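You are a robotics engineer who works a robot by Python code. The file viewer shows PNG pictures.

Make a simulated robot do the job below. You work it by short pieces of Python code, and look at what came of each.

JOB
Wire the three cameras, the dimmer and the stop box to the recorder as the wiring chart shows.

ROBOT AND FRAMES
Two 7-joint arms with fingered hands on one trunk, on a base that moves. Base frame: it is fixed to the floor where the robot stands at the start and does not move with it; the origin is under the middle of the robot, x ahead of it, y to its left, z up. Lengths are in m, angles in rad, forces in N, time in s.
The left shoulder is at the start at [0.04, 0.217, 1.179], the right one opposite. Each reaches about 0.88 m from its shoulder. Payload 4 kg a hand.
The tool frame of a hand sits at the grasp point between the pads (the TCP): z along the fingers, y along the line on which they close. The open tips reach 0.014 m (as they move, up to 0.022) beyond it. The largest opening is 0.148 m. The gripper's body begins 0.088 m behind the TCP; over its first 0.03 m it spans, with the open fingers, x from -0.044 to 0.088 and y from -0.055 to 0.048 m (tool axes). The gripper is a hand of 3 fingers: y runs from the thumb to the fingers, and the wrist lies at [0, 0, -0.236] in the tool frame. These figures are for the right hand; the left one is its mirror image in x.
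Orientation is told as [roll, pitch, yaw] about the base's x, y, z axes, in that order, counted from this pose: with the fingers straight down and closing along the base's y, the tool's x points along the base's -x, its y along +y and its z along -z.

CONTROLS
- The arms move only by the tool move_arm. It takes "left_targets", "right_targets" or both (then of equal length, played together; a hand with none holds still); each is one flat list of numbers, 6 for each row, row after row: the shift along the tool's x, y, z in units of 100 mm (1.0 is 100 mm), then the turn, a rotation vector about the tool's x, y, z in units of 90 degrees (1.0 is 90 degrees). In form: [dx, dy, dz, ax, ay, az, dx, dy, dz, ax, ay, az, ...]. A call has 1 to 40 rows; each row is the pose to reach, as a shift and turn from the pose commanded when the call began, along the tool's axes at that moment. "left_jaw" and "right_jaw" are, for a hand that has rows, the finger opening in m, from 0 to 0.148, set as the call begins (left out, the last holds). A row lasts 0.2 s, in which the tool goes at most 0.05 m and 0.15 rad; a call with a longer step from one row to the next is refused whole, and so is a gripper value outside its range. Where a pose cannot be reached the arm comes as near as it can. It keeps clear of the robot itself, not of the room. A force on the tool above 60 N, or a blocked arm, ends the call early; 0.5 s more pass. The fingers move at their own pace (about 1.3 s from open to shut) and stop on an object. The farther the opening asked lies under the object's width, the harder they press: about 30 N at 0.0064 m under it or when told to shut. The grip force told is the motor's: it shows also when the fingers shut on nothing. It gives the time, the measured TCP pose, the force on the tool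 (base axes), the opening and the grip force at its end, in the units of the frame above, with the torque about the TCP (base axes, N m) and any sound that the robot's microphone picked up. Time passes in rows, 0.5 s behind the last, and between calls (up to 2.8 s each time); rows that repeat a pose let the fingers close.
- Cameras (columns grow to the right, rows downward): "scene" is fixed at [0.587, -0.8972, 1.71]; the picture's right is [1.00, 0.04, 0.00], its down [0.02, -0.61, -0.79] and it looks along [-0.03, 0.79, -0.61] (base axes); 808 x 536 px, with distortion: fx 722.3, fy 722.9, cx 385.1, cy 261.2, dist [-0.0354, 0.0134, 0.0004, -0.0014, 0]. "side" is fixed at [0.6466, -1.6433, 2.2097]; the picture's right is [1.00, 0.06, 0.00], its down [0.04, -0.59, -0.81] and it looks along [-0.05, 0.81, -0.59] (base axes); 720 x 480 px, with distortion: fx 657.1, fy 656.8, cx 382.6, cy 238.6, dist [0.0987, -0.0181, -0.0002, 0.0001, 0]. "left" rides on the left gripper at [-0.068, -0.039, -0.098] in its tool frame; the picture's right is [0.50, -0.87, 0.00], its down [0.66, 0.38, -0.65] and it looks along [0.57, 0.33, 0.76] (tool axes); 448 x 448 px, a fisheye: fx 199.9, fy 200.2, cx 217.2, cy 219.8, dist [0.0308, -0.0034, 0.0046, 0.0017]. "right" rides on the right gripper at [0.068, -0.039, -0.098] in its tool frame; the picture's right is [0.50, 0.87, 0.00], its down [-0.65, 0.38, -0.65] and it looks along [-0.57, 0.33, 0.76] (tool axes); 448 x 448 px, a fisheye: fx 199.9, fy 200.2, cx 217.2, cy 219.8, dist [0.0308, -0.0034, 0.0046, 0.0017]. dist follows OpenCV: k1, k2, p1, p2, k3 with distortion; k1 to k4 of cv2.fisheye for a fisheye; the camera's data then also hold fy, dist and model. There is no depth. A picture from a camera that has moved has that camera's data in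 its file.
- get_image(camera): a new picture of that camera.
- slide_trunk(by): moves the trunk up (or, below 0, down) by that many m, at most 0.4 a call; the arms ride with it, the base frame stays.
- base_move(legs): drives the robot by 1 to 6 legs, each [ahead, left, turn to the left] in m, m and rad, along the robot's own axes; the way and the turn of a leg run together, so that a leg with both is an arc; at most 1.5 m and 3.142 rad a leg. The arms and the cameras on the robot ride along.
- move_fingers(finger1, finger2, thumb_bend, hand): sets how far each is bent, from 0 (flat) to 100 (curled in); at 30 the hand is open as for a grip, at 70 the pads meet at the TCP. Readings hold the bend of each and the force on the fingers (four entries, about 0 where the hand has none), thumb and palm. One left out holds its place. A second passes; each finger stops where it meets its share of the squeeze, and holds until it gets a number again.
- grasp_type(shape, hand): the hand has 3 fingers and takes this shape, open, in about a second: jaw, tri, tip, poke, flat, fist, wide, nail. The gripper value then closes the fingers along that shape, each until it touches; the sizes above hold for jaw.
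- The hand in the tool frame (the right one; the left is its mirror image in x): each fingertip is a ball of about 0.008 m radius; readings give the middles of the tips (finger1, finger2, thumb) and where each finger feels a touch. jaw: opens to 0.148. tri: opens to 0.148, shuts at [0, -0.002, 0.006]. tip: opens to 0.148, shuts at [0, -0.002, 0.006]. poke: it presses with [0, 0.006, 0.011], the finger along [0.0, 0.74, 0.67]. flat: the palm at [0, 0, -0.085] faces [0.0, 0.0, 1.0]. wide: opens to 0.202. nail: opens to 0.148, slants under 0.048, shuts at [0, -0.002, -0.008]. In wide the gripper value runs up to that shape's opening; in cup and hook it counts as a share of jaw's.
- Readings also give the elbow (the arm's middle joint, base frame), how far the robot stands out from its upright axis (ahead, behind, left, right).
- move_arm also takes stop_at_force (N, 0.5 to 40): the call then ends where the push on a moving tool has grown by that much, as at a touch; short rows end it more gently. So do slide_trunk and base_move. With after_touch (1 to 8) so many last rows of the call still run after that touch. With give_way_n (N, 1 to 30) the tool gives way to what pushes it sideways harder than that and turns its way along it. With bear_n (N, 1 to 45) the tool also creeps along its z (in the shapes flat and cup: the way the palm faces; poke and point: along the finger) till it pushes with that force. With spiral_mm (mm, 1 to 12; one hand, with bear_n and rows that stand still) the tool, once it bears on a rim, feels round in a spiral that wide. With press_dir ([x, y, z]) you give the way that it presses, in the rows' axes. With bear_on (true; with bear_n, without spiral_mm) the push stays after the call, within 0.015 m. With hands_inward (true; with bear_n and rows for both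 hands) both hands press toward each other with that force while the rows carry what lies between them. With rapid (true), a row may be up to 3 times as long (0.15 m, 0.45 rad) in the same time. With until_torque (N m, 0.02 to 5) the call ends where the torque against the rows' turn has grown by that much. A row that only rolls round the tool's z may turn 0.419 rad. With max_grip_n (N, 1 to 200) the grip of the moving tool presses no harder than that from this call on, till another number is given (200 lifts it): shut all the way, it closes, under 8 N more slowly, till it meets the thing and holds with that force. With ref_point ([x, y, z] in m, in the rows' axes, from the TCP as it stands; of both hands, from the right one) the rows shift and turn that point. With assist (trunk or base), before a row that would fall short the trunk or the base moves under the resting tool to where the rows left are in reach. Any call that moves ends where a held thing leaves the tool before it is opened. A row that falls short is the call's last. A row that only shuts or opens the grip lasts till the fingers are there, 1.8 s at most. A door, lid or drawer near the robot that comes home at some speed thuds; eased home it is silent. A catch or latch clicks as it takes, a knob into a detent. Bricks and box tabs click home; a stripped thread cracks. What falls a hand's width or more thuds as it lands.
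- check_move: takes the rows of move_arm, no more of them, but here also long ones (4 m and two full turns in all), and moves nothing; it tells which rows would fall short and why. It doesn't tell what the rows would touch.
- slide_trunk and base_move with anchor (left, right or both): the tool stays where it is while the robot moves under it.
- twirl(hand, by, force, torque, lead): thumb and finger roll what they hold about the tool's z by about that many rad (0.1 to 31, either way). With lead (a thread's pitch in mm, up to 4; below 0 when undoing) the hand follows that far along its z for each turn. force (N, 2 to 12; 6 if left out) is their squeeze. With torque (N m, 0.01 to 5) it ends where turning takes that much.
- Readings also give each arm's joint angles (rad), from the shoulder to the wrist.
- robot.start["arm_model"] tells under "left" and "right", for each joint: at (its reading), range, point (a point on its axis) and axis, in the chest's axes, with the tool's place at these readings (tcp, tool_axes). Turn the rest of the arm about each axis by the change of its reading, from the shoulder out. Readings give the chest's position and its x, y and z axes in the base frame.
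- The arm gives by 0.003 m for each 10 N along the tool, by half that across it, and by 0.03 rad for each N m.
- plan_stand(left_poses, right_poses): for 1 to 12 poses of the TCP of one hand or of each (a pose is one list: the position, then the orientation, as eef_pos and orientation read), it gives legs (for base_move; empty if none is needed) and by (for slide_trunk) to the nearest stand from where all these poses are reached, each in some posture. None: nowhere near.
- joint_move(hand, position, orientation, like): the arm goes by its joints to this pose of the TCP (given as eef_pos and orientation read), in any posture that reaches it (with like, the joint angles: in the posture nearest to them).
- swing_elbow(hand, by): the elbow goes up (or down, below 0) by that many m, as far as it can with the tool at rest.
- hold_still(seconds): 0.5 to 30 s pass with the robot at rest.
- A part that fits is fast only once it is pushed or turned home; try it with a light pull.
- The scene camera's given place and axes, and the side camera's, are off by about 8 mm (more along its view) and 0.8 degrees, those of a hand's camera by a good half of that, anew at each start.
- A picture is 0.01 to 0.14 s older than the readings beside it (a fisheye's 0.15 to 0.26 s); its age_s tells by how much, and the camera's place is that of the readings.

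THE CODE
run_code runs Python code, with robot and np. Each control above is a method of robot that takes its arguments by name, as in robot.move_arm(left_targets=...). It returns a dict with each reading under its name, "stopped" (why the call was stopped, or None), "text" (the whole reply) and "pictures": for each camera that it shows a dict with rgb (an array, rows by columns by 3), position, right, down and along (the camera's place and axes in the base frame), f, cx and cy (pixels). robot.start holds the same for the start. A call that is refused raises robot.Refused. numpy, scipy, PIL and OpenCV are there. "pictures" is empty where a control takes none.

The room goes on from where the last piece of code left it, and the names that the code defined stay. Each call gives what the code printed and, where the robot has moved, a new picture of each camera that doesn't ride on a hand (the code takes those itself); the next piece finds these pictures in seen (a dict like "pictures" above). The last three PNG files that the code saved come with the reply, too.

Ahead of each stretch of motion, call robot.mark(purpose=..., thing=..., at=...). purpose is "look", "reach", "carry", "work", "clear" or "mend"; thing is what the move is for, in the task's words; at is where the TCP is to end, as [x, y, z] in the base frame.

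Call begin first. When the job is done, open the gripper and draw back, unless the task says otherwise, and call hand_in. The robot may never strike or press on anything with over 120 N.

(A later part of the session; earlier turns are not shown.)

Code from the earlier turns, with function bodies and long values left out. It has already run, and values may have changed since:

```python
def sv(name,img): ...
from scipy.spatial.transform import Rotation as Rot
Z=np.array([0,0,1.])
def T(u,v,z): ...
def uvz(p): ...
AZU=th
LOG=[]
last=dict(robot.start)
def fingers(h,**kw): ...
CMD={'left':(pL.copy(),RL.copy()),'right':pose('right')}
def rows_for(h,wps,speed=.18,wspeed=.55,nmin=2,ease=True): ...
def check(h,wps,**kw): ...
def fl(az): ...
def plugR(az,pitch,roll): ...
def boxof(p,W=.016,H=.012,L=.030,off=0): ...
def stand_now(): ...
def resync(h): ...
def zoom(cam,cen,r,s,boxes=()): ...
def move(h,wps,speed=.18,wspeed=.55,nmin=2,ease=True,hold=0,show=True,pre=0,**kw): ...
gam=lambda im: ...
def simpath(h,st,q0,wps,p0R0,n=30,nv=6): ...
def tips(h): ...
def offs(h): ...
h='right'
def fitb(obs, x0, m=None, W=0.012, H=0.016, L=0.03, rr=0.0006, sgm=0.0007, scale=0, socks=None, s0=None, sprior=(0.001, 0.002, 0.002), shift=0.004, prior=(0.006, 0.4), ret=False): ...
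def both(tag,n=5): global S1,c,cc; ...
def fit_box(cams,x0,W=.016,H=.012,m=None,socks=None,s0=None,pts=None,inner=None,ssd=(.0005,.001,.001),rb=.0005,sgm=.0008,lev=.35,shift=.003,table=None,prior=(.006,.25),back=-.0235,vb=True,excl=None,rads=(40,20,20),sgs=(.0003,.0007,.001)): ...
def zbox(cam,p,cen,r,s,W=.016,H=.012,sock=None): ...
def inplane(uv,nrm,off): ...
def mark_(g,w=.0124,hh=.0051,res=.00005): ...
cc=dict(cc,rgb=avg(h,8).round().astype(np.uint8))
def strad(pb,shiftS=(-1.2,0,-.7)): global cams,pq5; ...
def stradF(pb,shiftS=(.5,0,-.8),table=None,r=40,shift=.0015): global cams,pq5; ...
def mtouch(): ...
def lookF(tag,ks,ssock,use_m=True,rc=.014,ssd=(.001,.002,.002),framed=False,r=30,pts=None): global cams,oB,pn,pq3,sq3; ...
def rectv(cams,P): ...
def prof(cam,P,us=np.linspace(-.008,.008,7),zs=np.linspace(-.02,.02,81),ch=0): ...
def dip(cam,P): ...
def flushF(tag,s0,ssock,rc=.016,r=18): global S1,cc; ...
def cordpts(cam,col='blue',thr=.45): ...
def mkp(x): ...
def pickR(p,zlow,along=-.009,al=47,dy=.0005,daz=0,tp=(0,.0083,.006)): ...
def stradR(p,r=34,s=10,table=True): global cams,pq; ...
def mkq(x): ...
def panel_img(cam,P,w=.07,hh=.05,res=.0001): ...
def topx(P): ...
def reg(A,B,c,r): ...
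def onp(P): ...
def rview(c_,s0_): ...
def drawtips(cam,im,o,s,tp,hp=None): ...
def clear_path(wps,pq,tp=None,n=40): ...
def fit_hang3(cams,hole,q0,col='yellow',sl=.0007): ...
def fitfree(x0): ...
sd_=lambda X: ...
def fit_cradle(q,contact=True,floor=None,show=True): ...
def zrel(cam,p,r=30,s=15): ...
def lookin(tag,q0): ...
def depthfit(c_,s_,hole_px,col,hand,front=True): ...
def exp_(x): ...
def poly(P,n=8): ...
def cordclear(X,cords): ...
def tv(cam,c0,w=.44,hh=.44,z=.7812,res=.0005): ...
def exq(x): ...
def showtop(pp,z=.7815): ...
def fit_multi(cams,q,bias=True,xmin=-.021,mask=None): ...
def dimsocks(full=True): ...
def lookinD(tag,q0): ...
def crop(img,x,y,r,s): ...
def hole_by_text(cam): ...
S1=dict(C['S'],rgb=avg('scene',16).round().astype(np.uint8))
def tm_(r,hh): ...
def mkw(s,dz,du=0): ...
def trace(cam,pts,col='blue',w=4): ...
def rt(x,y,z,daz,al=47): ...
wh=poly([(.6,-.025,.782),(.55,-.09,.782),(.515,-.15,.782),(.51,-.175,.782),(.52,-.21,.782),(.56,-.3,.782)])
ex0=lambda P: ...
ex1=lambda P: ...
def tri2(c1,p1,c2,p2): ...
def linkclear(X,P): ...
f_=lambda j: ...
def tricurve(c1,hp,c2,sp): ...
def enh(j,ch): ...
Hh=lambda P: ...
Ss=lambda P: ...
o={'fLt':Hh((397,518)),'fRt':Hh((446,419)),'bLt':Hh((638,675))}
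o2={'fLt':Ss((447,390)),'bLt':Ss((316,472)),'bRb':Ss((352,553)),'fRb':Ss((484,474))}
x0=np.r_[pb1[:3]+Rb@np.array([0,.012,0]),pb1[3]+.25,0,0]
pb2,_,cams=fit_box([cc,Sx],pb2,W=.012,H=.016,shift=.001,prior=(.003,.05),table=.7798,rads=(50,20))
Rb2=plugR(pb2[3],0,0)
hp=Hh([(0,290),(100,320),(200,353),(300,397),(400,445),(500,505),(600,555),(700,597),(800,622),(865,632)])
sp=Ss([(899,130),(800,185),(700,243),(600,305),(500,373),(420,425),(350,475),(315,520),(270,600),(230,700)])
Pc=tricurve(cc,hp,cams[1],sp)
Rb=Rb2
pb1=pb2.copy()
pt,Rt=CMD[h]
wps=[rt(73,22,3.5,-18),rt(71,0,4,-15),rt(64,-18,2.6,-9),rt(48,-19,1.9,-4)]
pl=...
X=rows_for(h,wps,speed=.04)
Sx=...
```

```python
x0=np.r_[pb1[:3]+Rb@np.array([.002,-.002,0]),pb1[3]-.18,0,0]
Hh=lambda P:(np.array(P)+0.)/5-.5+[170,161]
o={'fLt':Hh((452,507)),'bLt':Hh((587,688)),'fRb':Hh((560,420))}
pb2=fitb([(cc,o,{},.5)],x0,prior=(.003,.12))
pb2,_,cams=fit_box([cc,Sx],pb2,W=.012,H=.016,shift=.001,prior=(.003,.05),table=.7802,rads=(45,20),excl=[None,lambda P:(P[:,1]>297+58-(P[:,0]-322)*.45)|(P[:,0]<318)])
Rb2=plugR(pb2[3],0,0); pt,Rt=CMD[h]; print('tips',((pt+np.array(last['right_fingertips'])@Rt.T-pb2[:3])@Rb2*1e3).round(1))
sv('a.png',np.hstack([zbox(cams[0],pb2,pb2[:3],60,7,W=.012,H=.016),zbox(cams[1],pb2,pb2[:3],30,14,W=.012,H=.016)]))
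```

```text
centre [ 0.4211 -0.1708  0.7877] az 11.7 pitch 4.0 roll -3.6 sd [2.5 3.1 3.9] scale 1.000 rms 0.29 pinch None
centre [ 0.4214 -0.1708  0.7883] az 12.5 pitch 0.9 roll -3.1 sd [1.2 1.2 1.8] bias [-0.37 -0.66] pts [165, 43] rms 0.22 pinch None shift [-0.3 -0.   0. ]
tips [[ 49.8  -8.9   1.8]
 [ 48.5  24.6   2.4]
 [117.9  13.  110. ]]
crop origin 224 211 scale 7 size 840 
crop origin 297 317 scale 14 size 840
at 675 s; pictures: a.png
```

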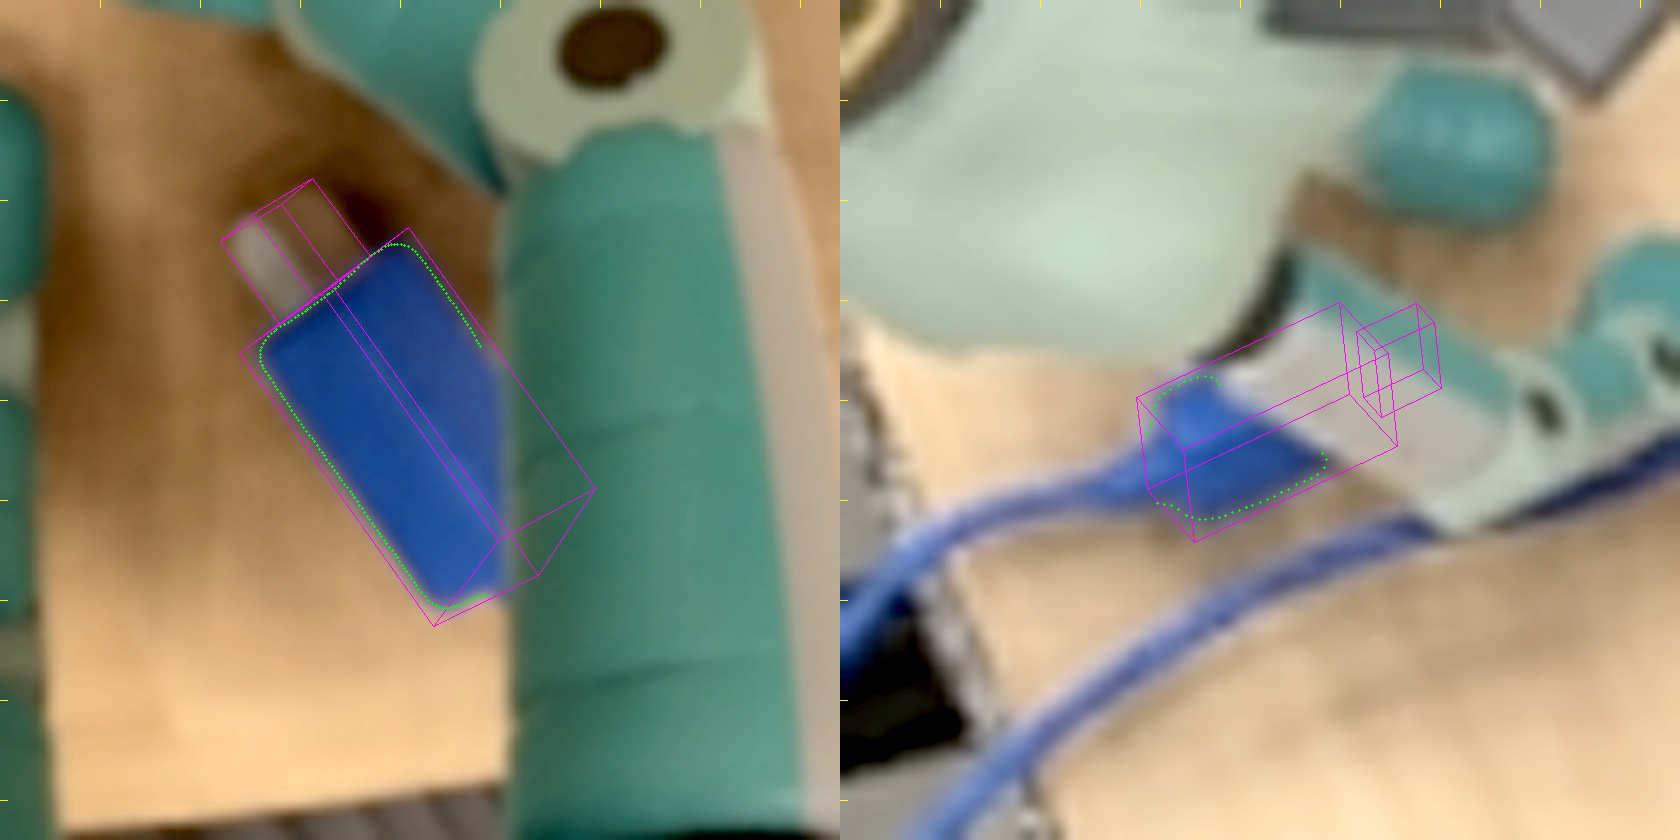

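```python
Rb=Rb2; azb=np.degrees(pb2[3]-AZU); pb1=pb2.copy(); pb1[2]=.7882; pb1[4:]=0
wps=[rt(38,-16.5,1.7,4),rt(18,-17.2,1.5,3),rt(-6,-16.9,1.5,0)]
pl=np.array([pb1[:3]+Rb@np.array([x,y,2])/1000 for x in np.linspace(-15,15,11) for y in(-6,6)]+[pb1[:3]+Rb@np.array([x,y,2])/1000 for x in(18,21,24) for y in (-2.3,2.3)])
print(linkclear(rows_for(h,wps,speed=.04),pl))
robot.mark(purpose='reach',thing='free plug of the blue lead',at=[float(x) for x in wps[-1][0]])
r=move(h,wps,speed=.04,hold=1); tips(h)
both('b1strad5',8); Sx=dict(S1,position=Sx['position'])
pb2,_,cams=fit_box([cc,Sx],pb1,W=.012,H=.016,shift=.0015,prior=(.004,.06),table=.7802)
pt,Rt=CMD[h]; print(((pt+np.array(last['right_fingertips'])@Rt.T-pb2[:3])@plugR(pb2[3],0,0)*1e3).round(1))
sv('a.png',np.hstack([zbox(cams[0],pb2,pb2[:3],70,6,W=.012,H=.016),zbox(cams[1],pb2,pb2[:3],35,12,W=.012,H=.016)]))
```

```text
[[15. 12.  8.  5.  2.  2.  2.  2.]
 [19. 12.  7.  4.  1.  1.  1.  2.]]
t 677.5 right uvz [ 0.4197 -0.1705  0.8013] F [-0.6 -0.1 -0.1] w 0.113 gf 0.0 q [ 0.46  1.66 -1.52  2.24 -0.46 -0.62 -1.01]
  rows 9 err mm [ 1.1  1.2 -0.1] rot [-0.001  0.002 -0.002]
bend [64.0, 64.0, 19.0] rho [0.0198 0.0192 0.1159] z [ 0.0057  0.0063 -0.0172] ff [0.0, 0.0, 0.1, 0.0, 0.1, 0.1] sep 33.5 touch None
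centre [ 0.4226 -0.1709  0.789 ] az 8.6 pitch -2.9 roll -1.1 sd [1.3 1.6 2.1] bias [-0.36  0.05] pts [124, 39] rms 0.27 pinch None shift [ 0.1 -0.4 -0.4]
[[ -6.  -17.    0.7]
 [ -6.9  16.5   1.3]
 [ 62.3   4.1 108.9]]
crop origin 156 140 scale 6 size 840 
crop origin 293 312 scale 12 size 840
at 678 s; pictures: scene, side, a.png
```

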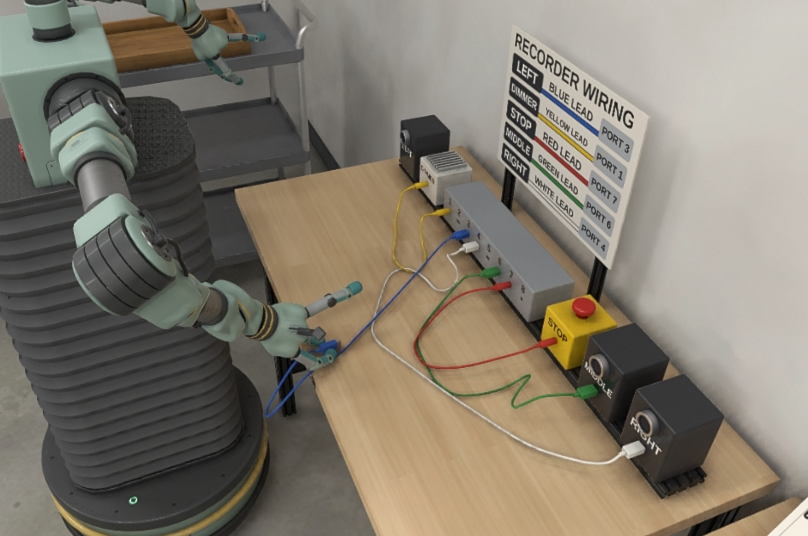

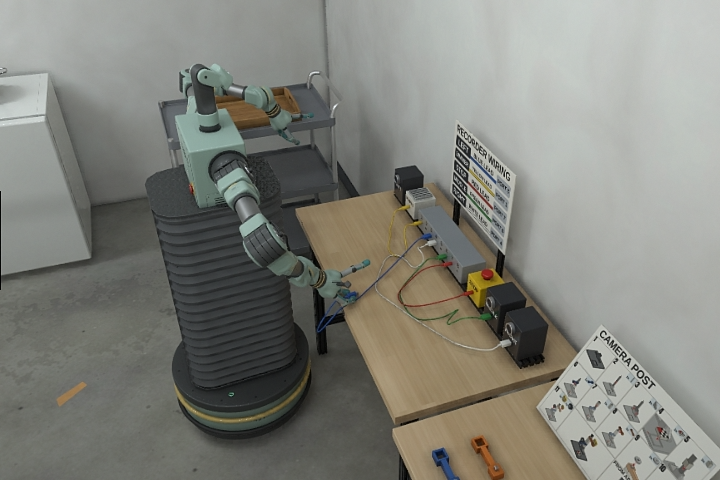

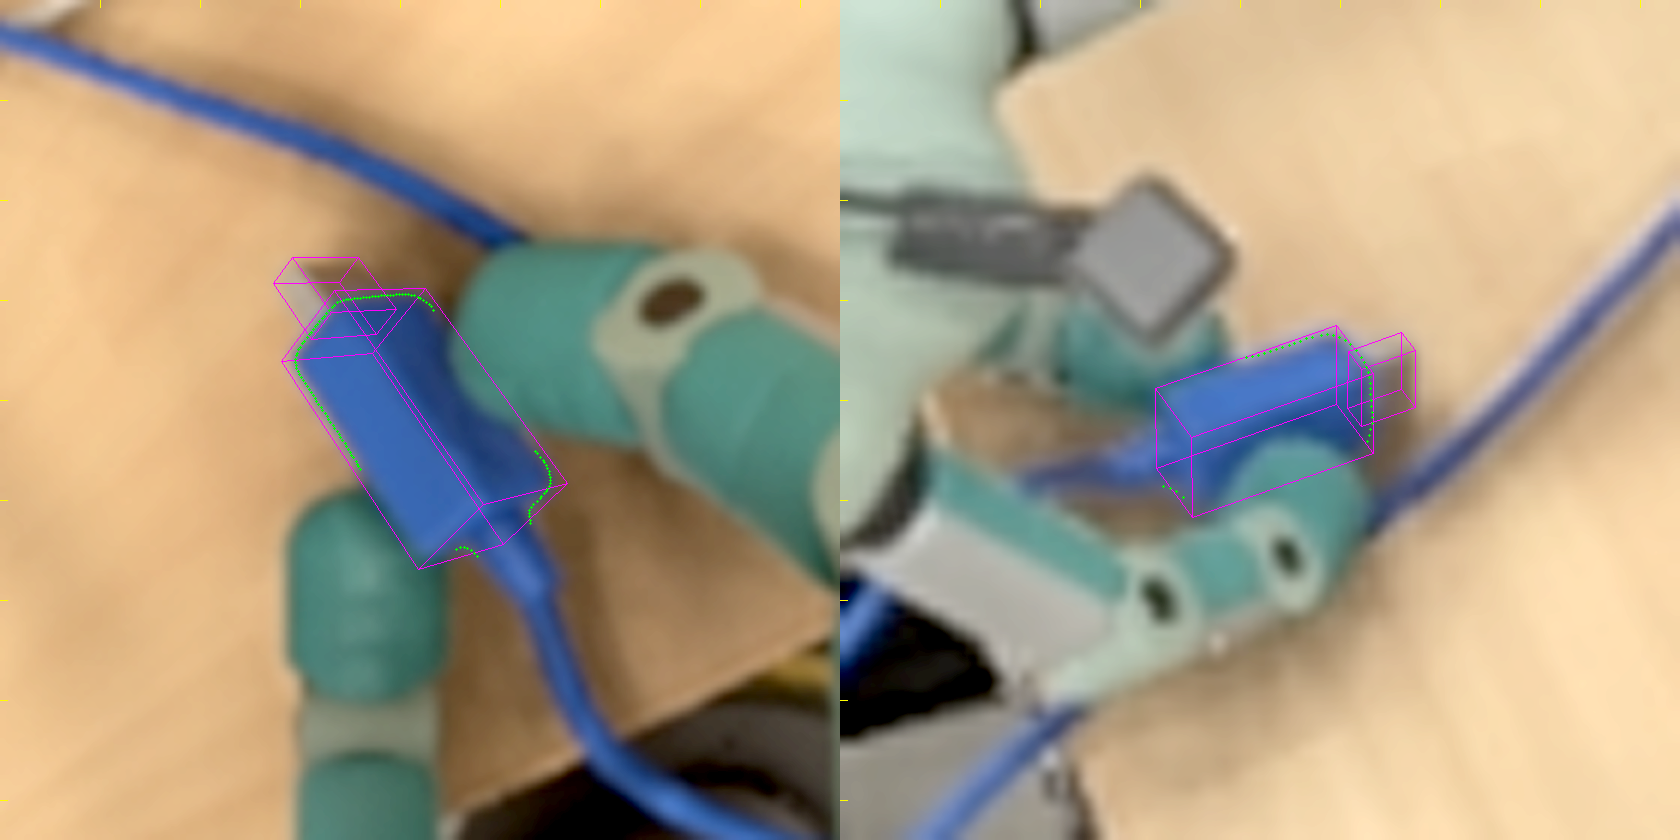

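```python
fingers(h,finger1=70,finger2=70); offs(h)
both('b1pinch',8); Sx=dict(S1,position=Sx['position'])
pb2,_,cams=fit_box([cc,Sx],pb2,W=.012,H=.016,shift=.0015,prior=(.004,.06),table=.7802)
pt,Rt=CMD[h]; print(((pt+np.array(last['right_fingertips'])@Rt.T-pb2[:3])@plugR(pb2[3],0,0)*1e3).round(1))
sv('a.png',np.hstack([zbox(cams[0],pb2,pb2[:3],70,6,W=.012,H=.016),zbox(cams[1],pb2,pb2[:3],35,12,W=.012,H=.016)]))
p0,R0c=CMD[h]; z0=p0[2]
def Rz(a): return Rot.from_euler('z',np.radians(a)).as_matrix()@R0c
wps=[(p0+T(.004,.004,.012),R0c),(T(.49,-.115,z0+.032),Rz(4)),(T(.555,.02,z0+.034),Rz(8)),(T(.605,.19,z0+.022),Rz(8)),(T(.615,.24,z0+.008),Rz(8))]
print(check(h,wps,speed=.1)); simpath(h,stand_now(),np.array(last['right_joint angles']),wps,CMD[h])
```

```text
bend [66.0, 66.0, 19.0] rho [0.0135 0.0126 0.1159] z [ 0.009   0.0072 -0.0172] ff [4.2, 3.9, 0.0, 0.0, 0.0, 0.0] sep 23.5 touch [[0.0055, 0.0068, 0.0092], [-0.0057, 0.0055, 0.0077], None]
tips [[12.2, 5.7, 9.0], [-11.2, 5.8, 7.2]] touch-centre [-0.6  0.4  0.3] below axis 0.5 F [-0.1 -0.2  2.3]
centre [ 0.4251 -0.1717  0.7897] az 9.0 pitch -3.9 roll -1.9 sd [2.  1.9 2.4] bias [-0.15  0.11] pts [94, 35] rms 0.36 pinch None shift [0.6 0.1 0. ]
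[[ -2.9 -10.9   1.4]
 [ -5.7  12.4   2.6]
 [ 60.    4.8 108.2]]
crop origin 154 136 scale 6 size 840 
crop origin 295 311 scale 12 size 840 
every row is in reach
right fingertips at the last pose, as now bent (base frame): [[0.478, 0.461, 0.799], [0.46, 0.477, 0.799], [0.516, 0.514, 0.906]]
  end [ 0.82  0.43 -1.3   1.93  0.65 -1.54 -1.6 ] sign [-1 -1 -1 -1 -1 -1] step 0.06 min|q6| [0.61 0.62 0.61 0.62 0.61 0.61] margin [0.21 0.21 0.21 0.21 0.21 0.21] err 0.0000 T 3.2
at 679 s; pictures: scene, side, a.png
```

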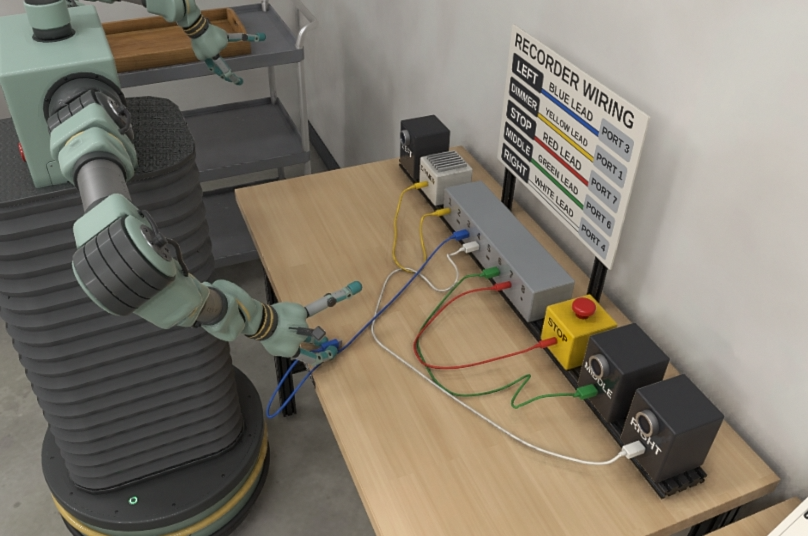

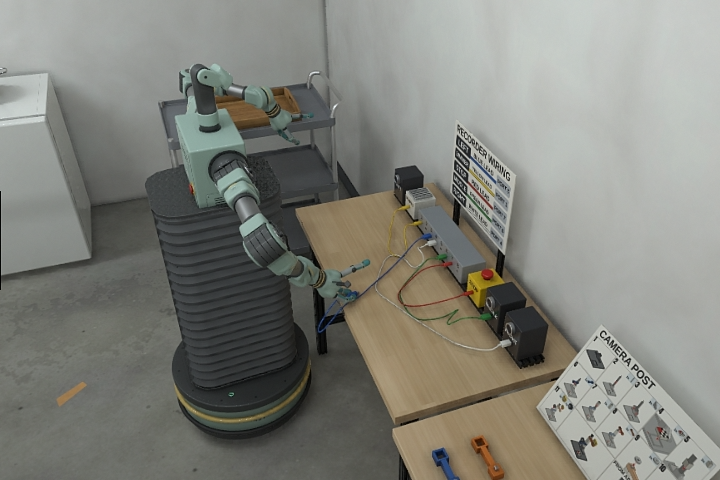

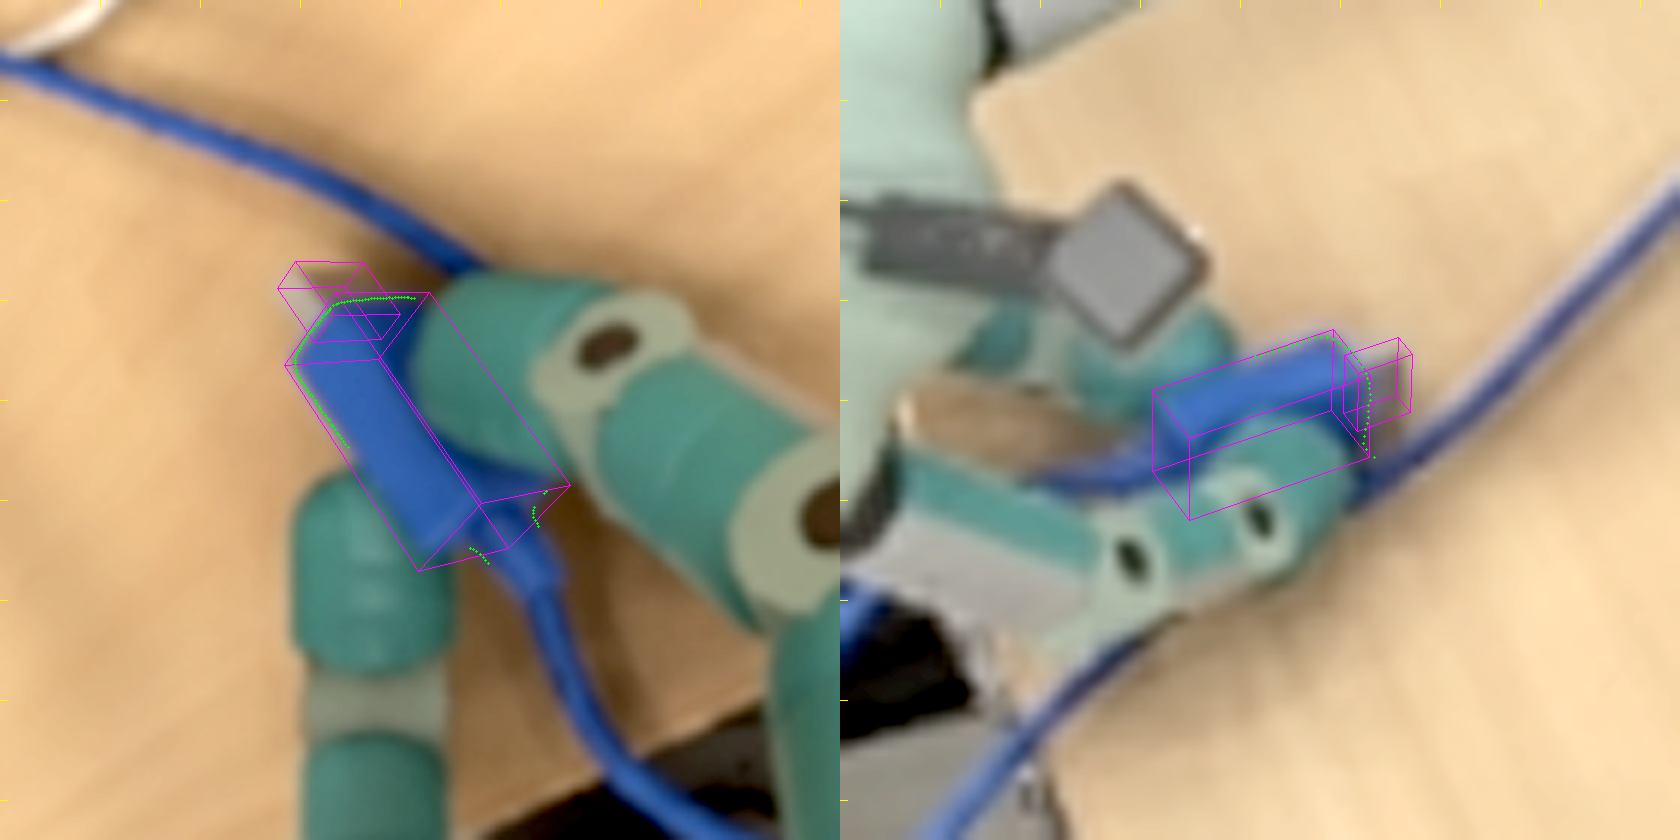

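```python
robot.mark(purpose='carry',thing='free plug of the blue lead',at=[float(x) for x in wps[-1][0]])
r=move(h,wps,speed=.09,hold=1); tips(h); print(r['stopped'])
if r['stopped']: resync(h)
both('b1carry',8); Sx=dict(S1,position=Sx['position'])
pt,Rt=CMD[h]; cen=pt-Z*.01
sv('a.png',np.hstack([gam(zoom(cc,cen,70,6)),gam(zoom(Sx,cen,35,12))]))
```

```text
t 685.5 right uvz [0.6158 0.2411 0.8088] F [0.3 0.3 0.2] w 0.1101 gf 4.8 q [ 0.86  0.44 -1.35  1.94  0.65 -1.53 -1.55]
  rows 28 err mm [ 0.8  1.1 -0.6] rot [0.001 0.004 0.001]
bend [66.0, 65.0, 19.0] rho [0.0126 0.0137 0.1159] z [ 0.0084  0.0096 -0.0172] ff [4.6, 4.5, 0.0, 0.0, 0.0, 0.1] sep 22.5 touch [[0.0058, 0.0062, 0.0096], [-0.0058, 0.0076, 0.0078], None]
None
crop origin 157 145 scale 6 size 840 
crop origin 317 166 scale 12 size 840
at 685 s; pictures: scene, side, a.png
```

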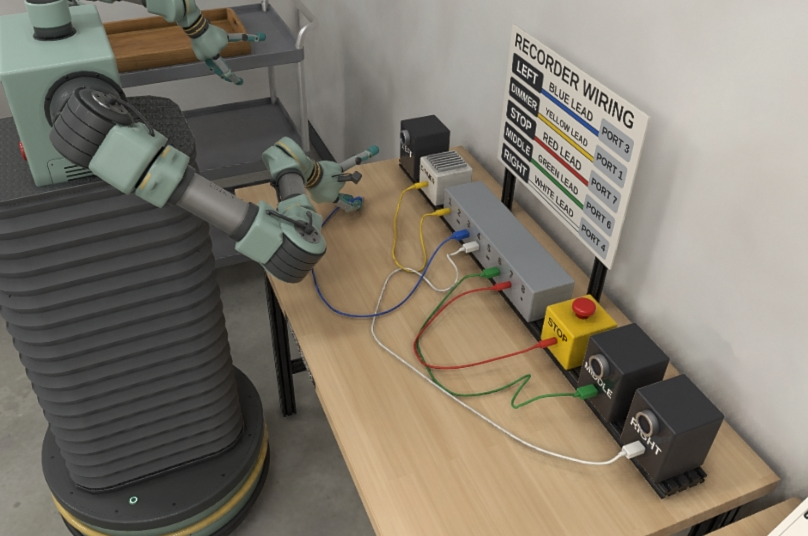

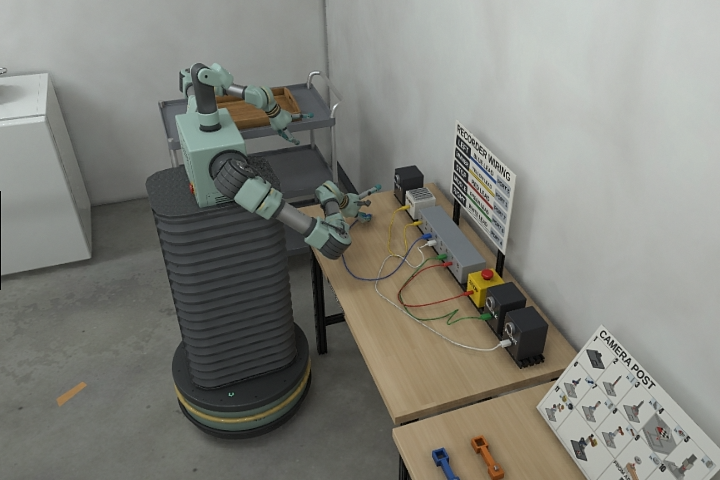

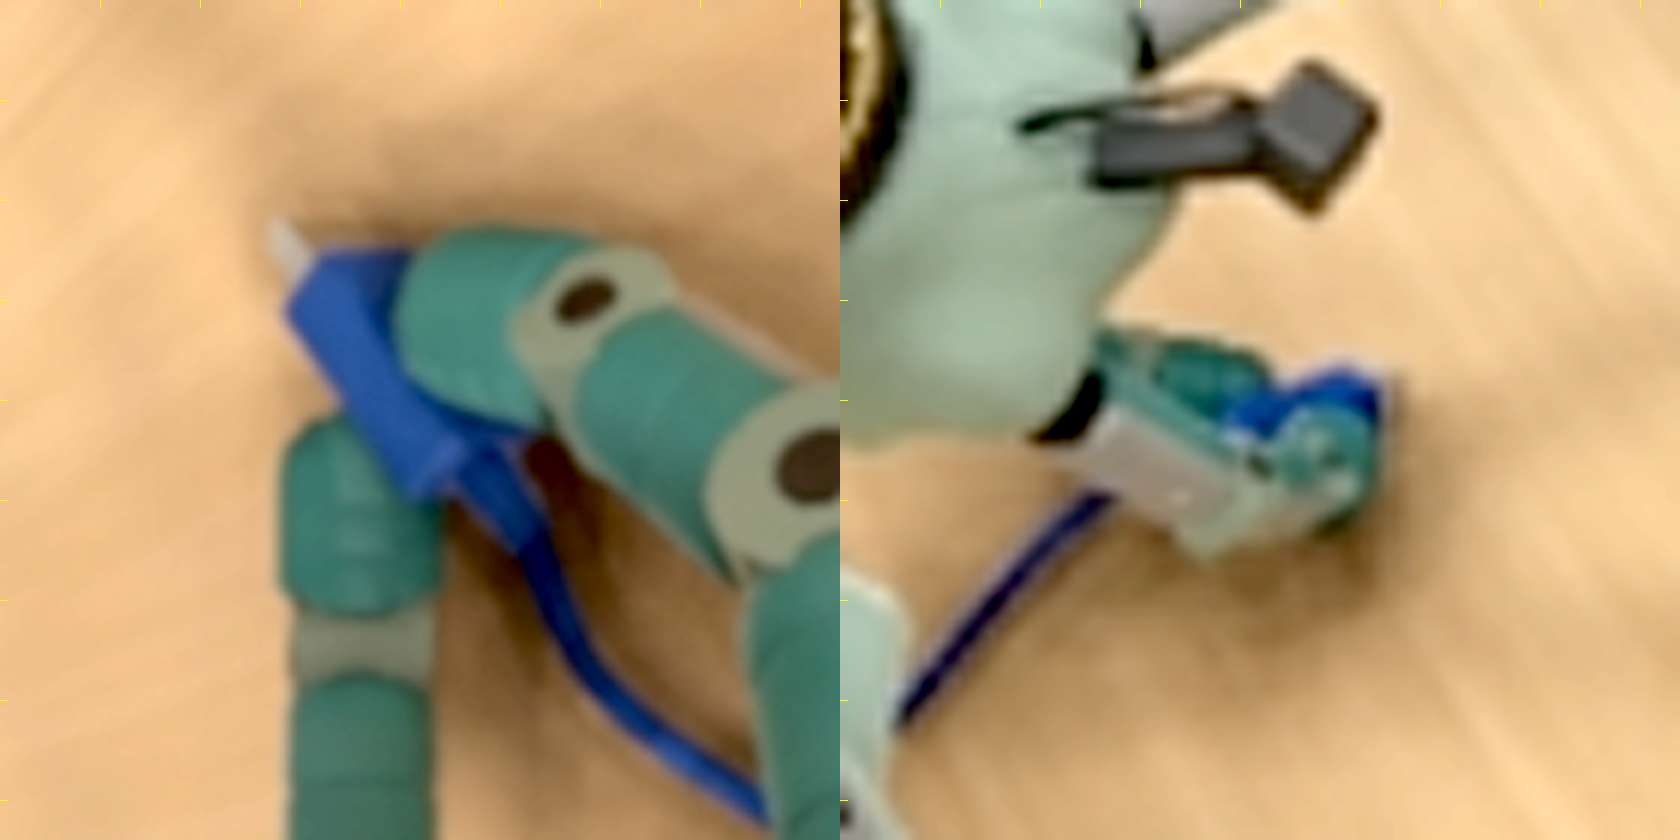

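```python
tm=pt+Rt@np.array(last['right_fingertips'])[:2].mean(0); azh=np.arctan2(Rt[1,2],Rt[0,2])
x0=np.r_[tm+fl(azh)[0]*.004-Z*.0015,azh-.05,0,0]
pb3,_,cams=fit_box([cc],x0,W=.012,H=.016,m=mtouch()-Z*.0015,back=-.004,sgm=.0007,prior=(.004,.08))
print('lowest',boxof(pb3,.012,.016)[:,2].min(),'tips z',(pt+np.array(last['right_fingertips'])@Rt.T)[:2,2])
sv('a.png',zbox(cams[0],pb3,pb3[:3],50,9,W=.012,H=.016))
```

```text
centre [0.6212 0.2414 0.7965] az 15.4 pitch -2.9 roll 0.4 sd [2.3 2.3 2.7] bias [-0.35] pts [86] rms 0.33 pinch [-4.7  0.6  0.2] shift []
lowest 0.78772067752519 tips z [0.799  0.7977]
crop origin 175 157 scale 9 size 900
at 685 s; pictures: a.png
```

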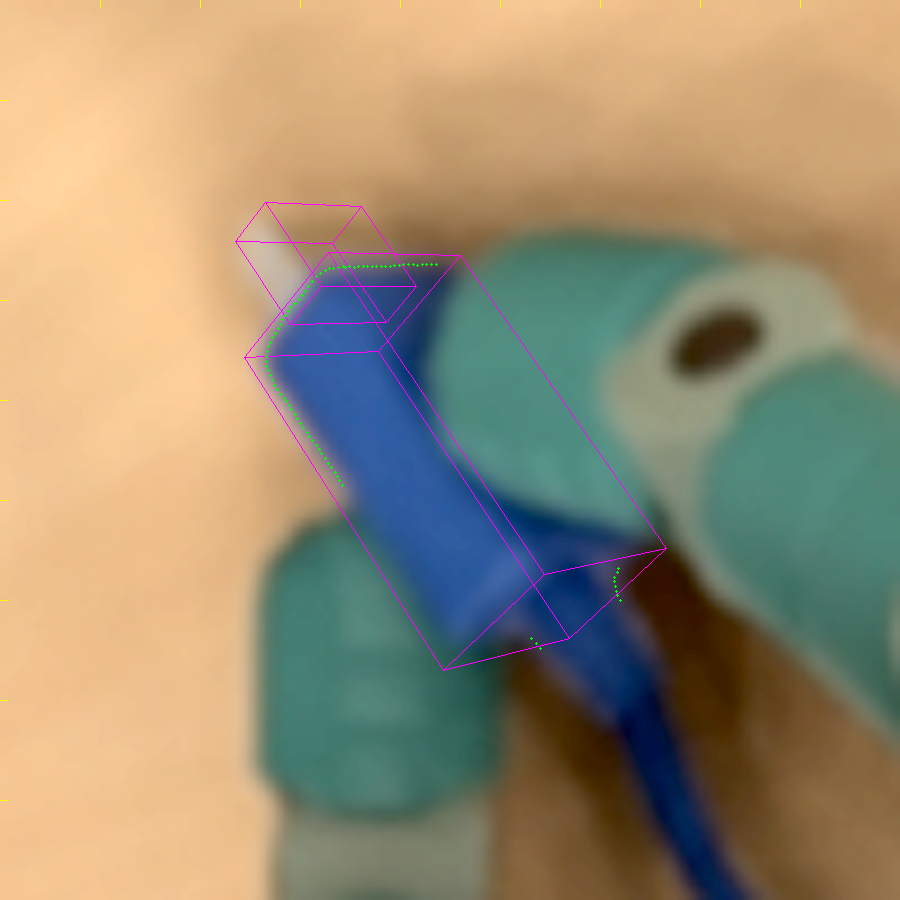

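```python
p0,R0_=CMD[h]
robot.mark(purpose='carry',thing='free plug of the blue lead, set down to be turned flat',at=[float(x) for x in p0-Z*.0063])
r=move(h,[(p0-Z*.0063,R0_)],speed=.015,hold=1); tips(h)
if r['stopped']: print(r['stopped']); resync(h)
fingers(h,finger1=63,finger2=63)
both('b1down',8); Sx=dict(S1,position=S1['position']-np.array([.5,0,-.8])/1000)
pb4,_,cams=fit_box([cc],np.r_[pb3[:3]-Z*.008,pb3[3],0,0],W=.012,H=.016,prior=(.004,.06),table=.7802)
pt,Rt=CMD[h]; print(((pt+np.array(last['right_fingertips'])@Rt.T-pb4[:3])@plugR(pb4[3],0,0)*1e3).round(1),uvz(last['right_contact_force']).round(1))
sv('a.png',np.hstack([zbox(cams[0],pb4,pb4[:3],70,6,W=.012,H=.016),zbox(Sx,pb4,pb4[:3],35,12,W=.012,H=.016)]))
```

```text
t 686.4 right uvz [0.6154 0.2411 0.8034] F [0.5 0.8 0.2] w 0.1101 gf 4.8 q [ 0.85  0.44 -1.36  1.92  0.64 -1.52 -1.56]
  rows 4 err mm [0.4 1.1 0.3] rot [-0.001  0.002  0.001]
bend [66.0, 65.0, 19.0] rho [0.0126 0.0137 0.1159] z [ 0.0084  0.0096 -0.0172] ff [4.7, 4.7, 0.0, 0.0, 0.0, 0.0] sep 22.5 touch [[0.006, 0.0062, 0.0087], [-0.0064, 0.0067, 0.0078], None]
bend [63.0, 63.0, 19.0] rho [0.0206 0.0207 0.1159] z [ 0.0066  0.0056 -0.0172] ff [0.0, 0.0, 0.0, 0.0, 0.0, 0.1] sep 35.9 touch None
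centre [0.623  0.2411 0.7894] az 31.1 pitch -4.0 roll 0.6 sd [1.2 1.7 1.5] bias [-0.28] pts [145] rms 0.45 pinch None shift []
[[-12.7 -14.    1.8]
 [ -6.9  21.4   2.4]
 [ 57.9  -9.4 110.2]] [-0.7 -0.7  0.8]
crop origin 155 134 scale 6 size 840 
crop origin 321 168 scale 12 size 840
at 688 s; pictures: scene, side, a.png
```

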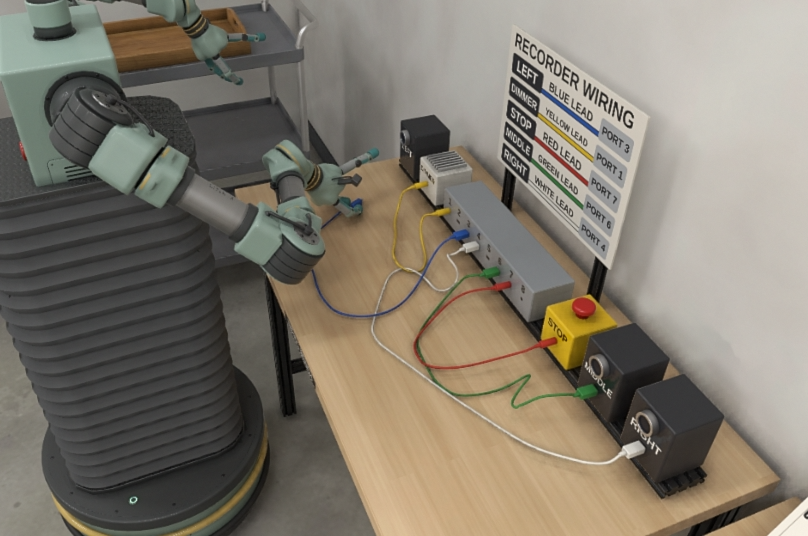

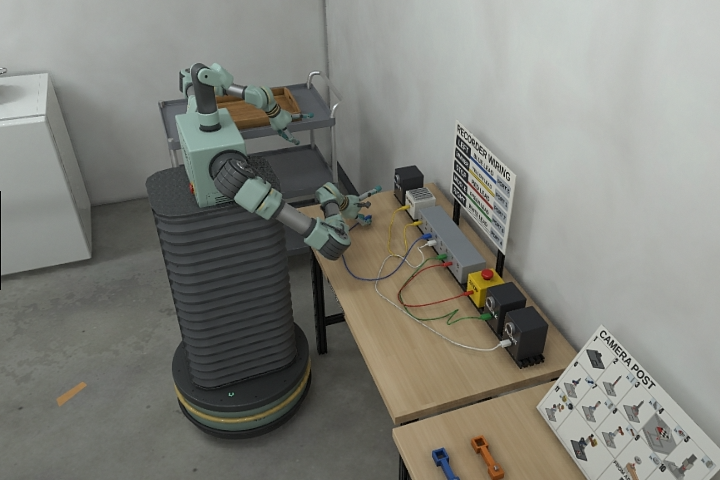

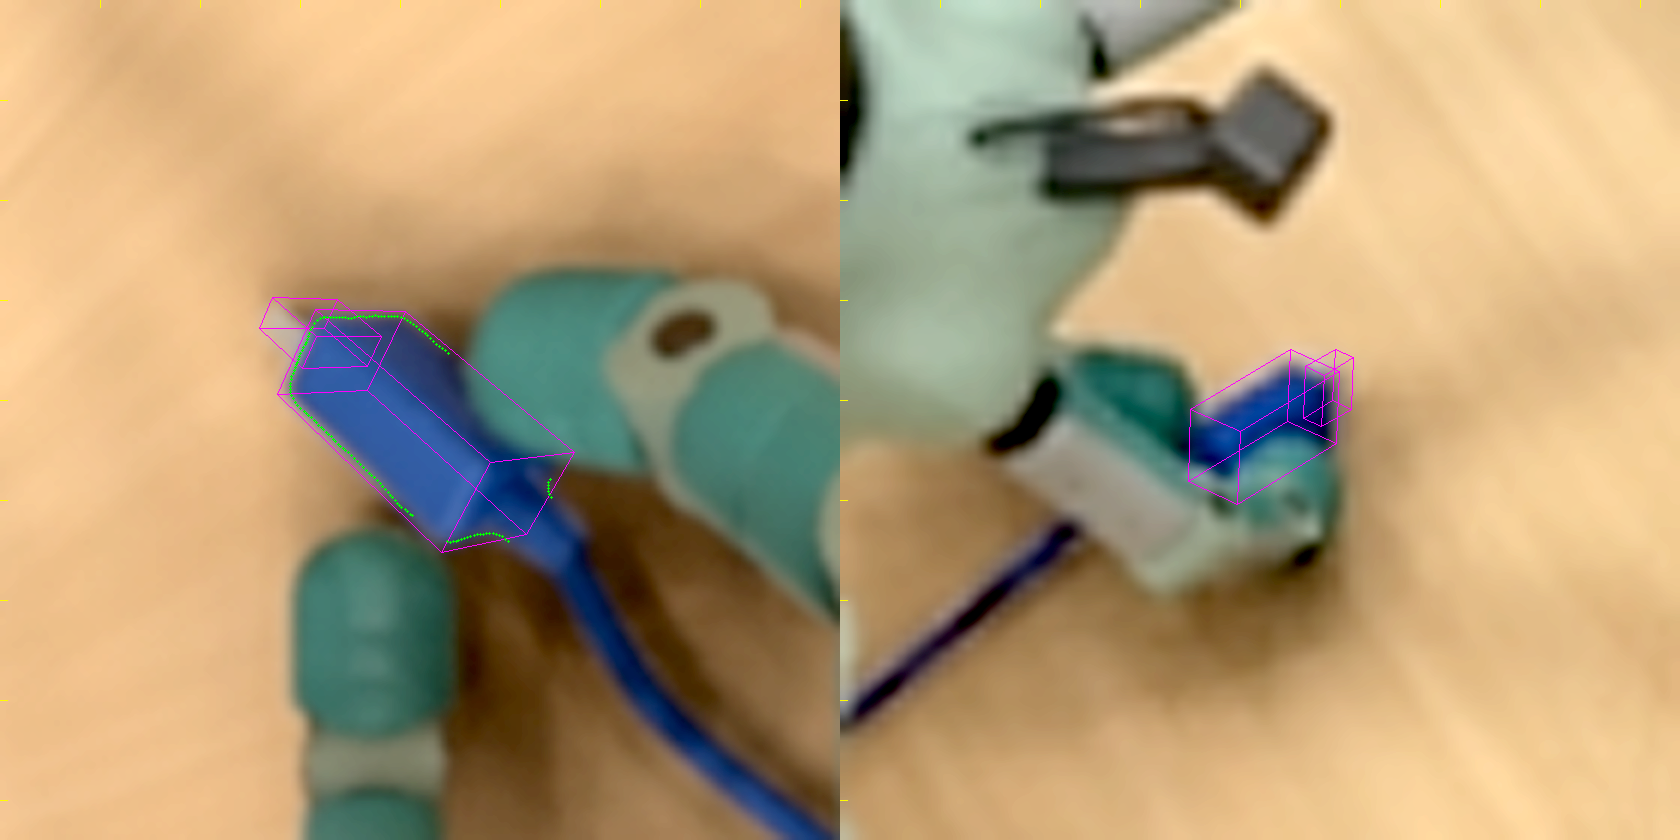

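```python
pb1=pb4.copy(); pb1[2]=.7882; pb1[4:]=0; Rb=plugR(pb1[3],0,0); azb=np.degrees(pb1[3]-AZU); tR=np.array(last['right_fingertips'])[0]
wps=[rt(-7.5,-14.8,3.8,-4),rt(-7,-10.6,7.5,-3),rt(-7,-6.5,10.4,-3),rt(-7,-3.3,11.7,-3),rt(-7,.5,12.7,-3)]
robot.mark(purpose='work',thing='tip the blue plug onto its flat side',at=[float(x) for x in wps[-1][0]])
r=move(h,wps,speed=.018,hold=1); tips(h)
both('b1topple3',8); Sx=dict(S1,position=S1['position']-np.array([.5,0,-.8])/1000)
pf=np.r_[pb1[:3]+Rb@np.array([0,.014,-.002]),pb1[3],0,0]
sv('a.png',np.hstack([gam(zoom(cc,pf[:3],70,6,[boxof(pf)])),gam(zoom(Sx,pf[:3],35,12,[boxof(pf)]))]))
```

```text
t 689.6 right uvz [0.6116 0.2564 0.8133] F [-0.4 -0.   0. ] w 0.1145 gf 0.0 q [ 0.9   0.46 -1.4   1.94  0.67 -1.4  -1.68]
  rows 8 err mm [1.4 1.8 0.5] rot [-0.002 -0.001  0.003]
bend [63.0, 63.0, 19.0] rho [0.0206 0.0207 0.1159] z [ 0.0066  0.0056 -0.0172] ff [0.1, 0.0, 0.1, 0.0, 0.1, 0.1] sep 35.9 touch None
crop origin 170 134 scale 6 size 840 
crop origin 316 167 scale 12 size 840
at 690 s; pictures: scene, side, a.png
```

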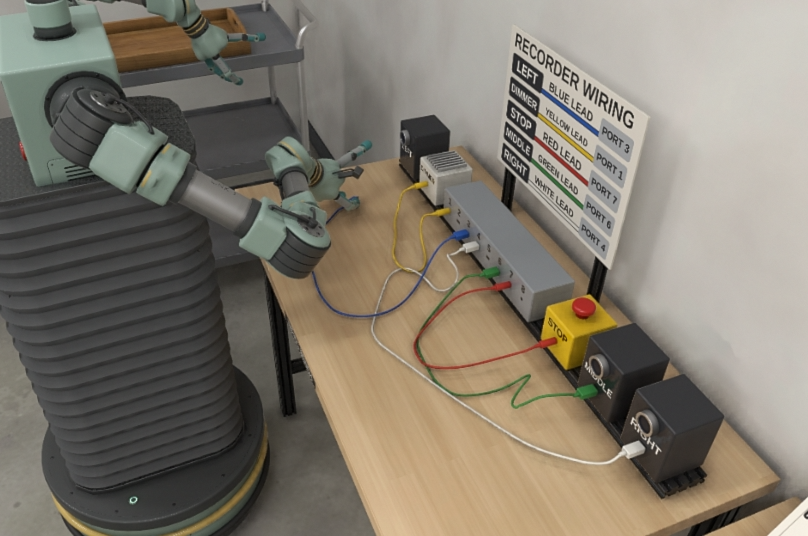

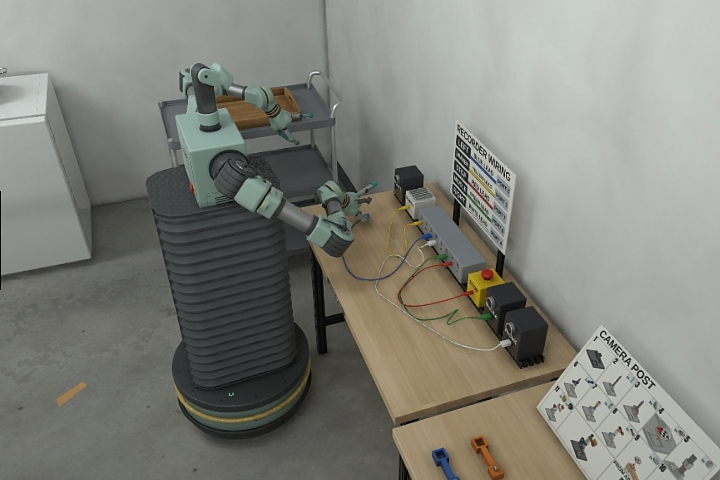

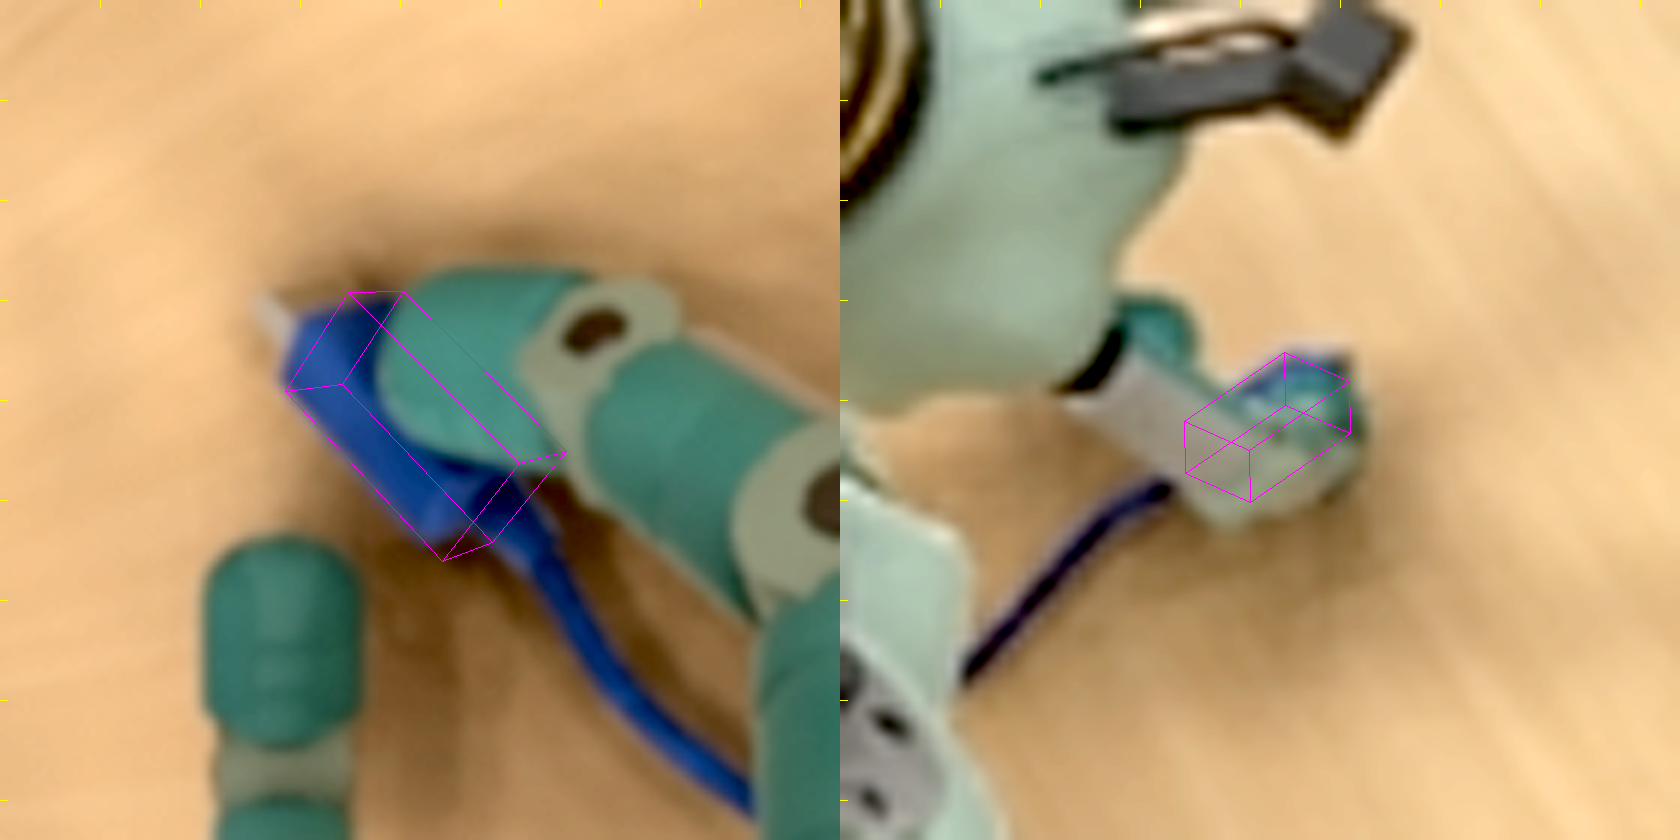

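```python
both('b1topple3b',16)
for r0 in (0,-.3):
    pb5,_,cams=fit_box([cc],np.r_[pb1[:3]+Rb@np.array([0,.012,.001]),pb1[3]-.05,0,r0],W=.012,H=.016,prior=(.004,.15),table=.7802)
    pt,Rt=CMD[h]; print(((pt+np.array(last['right_fingertips'])@Rt.T-pb5[:3])@plugR(pb5[3],0,0)*1e3).round(1))
sv('a.png',np.hstack([zbox(cams[0],pb5,pb5[:3],40,11,W=.012,H=.016),gam(zoom(cc,pb5[:3],40,11))]))
# how b2 was tipped
for i in range(223,239):
    r_=LOG[i]; m,sep,R=tm_(r_,'right'); print(i,(uvz(m)*1e3).round(1),'sep %.1f'%(sep*1e3),r_['right_bend'],uvz(r_['right_contact_force']).round(1),r_['right_finger forces'][:2],'al %.0f roll %.0f'%(np.degrees(np.arccos(-R[2,2])),np.degrees(np.arcsin(R[2,0]))))
```

```text
centre [0.6167 0.2513 0.7912] az 34.9 pitch -7.0 roll -14.1 sd [1.4 2.1 3.1] bias [-0.22] pts [123] rms 0.30 pinch None shift []
[[ -7.6 -11.1   9.7]
 [ -4.2  24.7  10.4]
 [ 62.5  -1.7 118.1]]
centre [0.6167 0.2513 0.7912] az 34.8 pitch -6.9 roll -15.9 sd [1.4 2.  3. ] bias [-0.25] pts [123] rms 0.26 pinch None shift []
[[ -7.6 -11.    9.7]
 [ -4.2  24.8  10.3]
 [ 62.5  -1.6 118. ]]
crop origin 198 162 scale 11 size 880 
crop origin 198 162 scale 11 size 880 
223 [732.3   2.4 832.6] sep 14.4 [71.0, 68.0, 62.0] [-0.6 -0.5 -0.5] [4.0, 3.7] al 90 roll 83
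224 [688.7  50.2 803.4] sep 13.9 [71.0, 68.0, 62.0] [-0.4  0.2 -0.6] [4.0, 3.6] al 49 roll 12
225 [689.   50.3 798.1] sep 13.9 [71.0, 68.0, 62.0] [ 0.8  0.5 -0.7] [3.9, 3.5] al 49 roll 12
226 [688.9  45.  796.5] sep 27.2 [66.0, 66.0, 61.0] [-0.3  0.7 -0.2] [0.0, 0.0] al 49 roll 12
227 [690.9  46.4 788.6] sep 27.1 [66.0, 66.0, 61.0] [ 0.1 -0.   1. ] [0.5, 0.3] al 45 roll 0
228 [689.3  44.5 789.1] sep 28.6 [66.0, 66.0, 61.0] [0.9 0.8 0.8] [0.9, 0.5] al 45 roll 0
229 [691.4  47.  790.9] sep 21.2 [69.0, 68.0, 61.0] [-0.1  0.1  0. ] [0.8, 0.3] al 45 roll 0
230 [692.4  48.2 791.8] sep 19.0 [70.0, 68.0, 61.0] [ 0.2 -0.4 -0.6] [1.1, 0.8] al 45 roll 0
231 [691.4  45.5 790.3] sep 26.2 [66.0, 67.0, 61.0] [ 0.2  0.4 -0.1] [0.0, 0.2] al 45 roll 0
232 [684.5  50.7 789.2] sep 26.5 [66.0, 66.0, 61.0] [-0.8  0.1  0.8] [0.1, 0.2] al 45 roll 0
233 [683.7  50.4 790. ] sep 42.2 [61.0, 61.0, 39.0] [-0.5 -0.1  4.2] [2.4, 2.4] al 45 roll 0
234 [681.5  52.  788.7] sep 39.4 [62.0, 62.0, 34.0] [-0.2 -0.   0. ] [0.0, 0.8] al 43 roll -0
235 [685.2  53.2 791.9] sep 27.1 [66.0, 67.0, 13.0] [ 0.4 -0.2  0.2] [0.0, 0.1] al 43 roll -0
236 [686.6  55.5 791.1] sep 26.3 [67.0, 66.0, 13.0] [-0.1  0.6 -0.5] [0.1, 0.1] al 43 roll -0
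237 [688.5  57.1 791.7] sep 17.7 [69.0, 69.0, 13.0] [-0.2 -0.1 -0.9] [5.7, 5.3] al 44 roll -0
238 [716.8  -6.6 836.5] sep 16.9 [68.0, 69.0, 14.0] [ 0.7 -0.6 -0.1] [5.8, 5.6] al 52 roll -1
at 690 s; pictures: a.png
```

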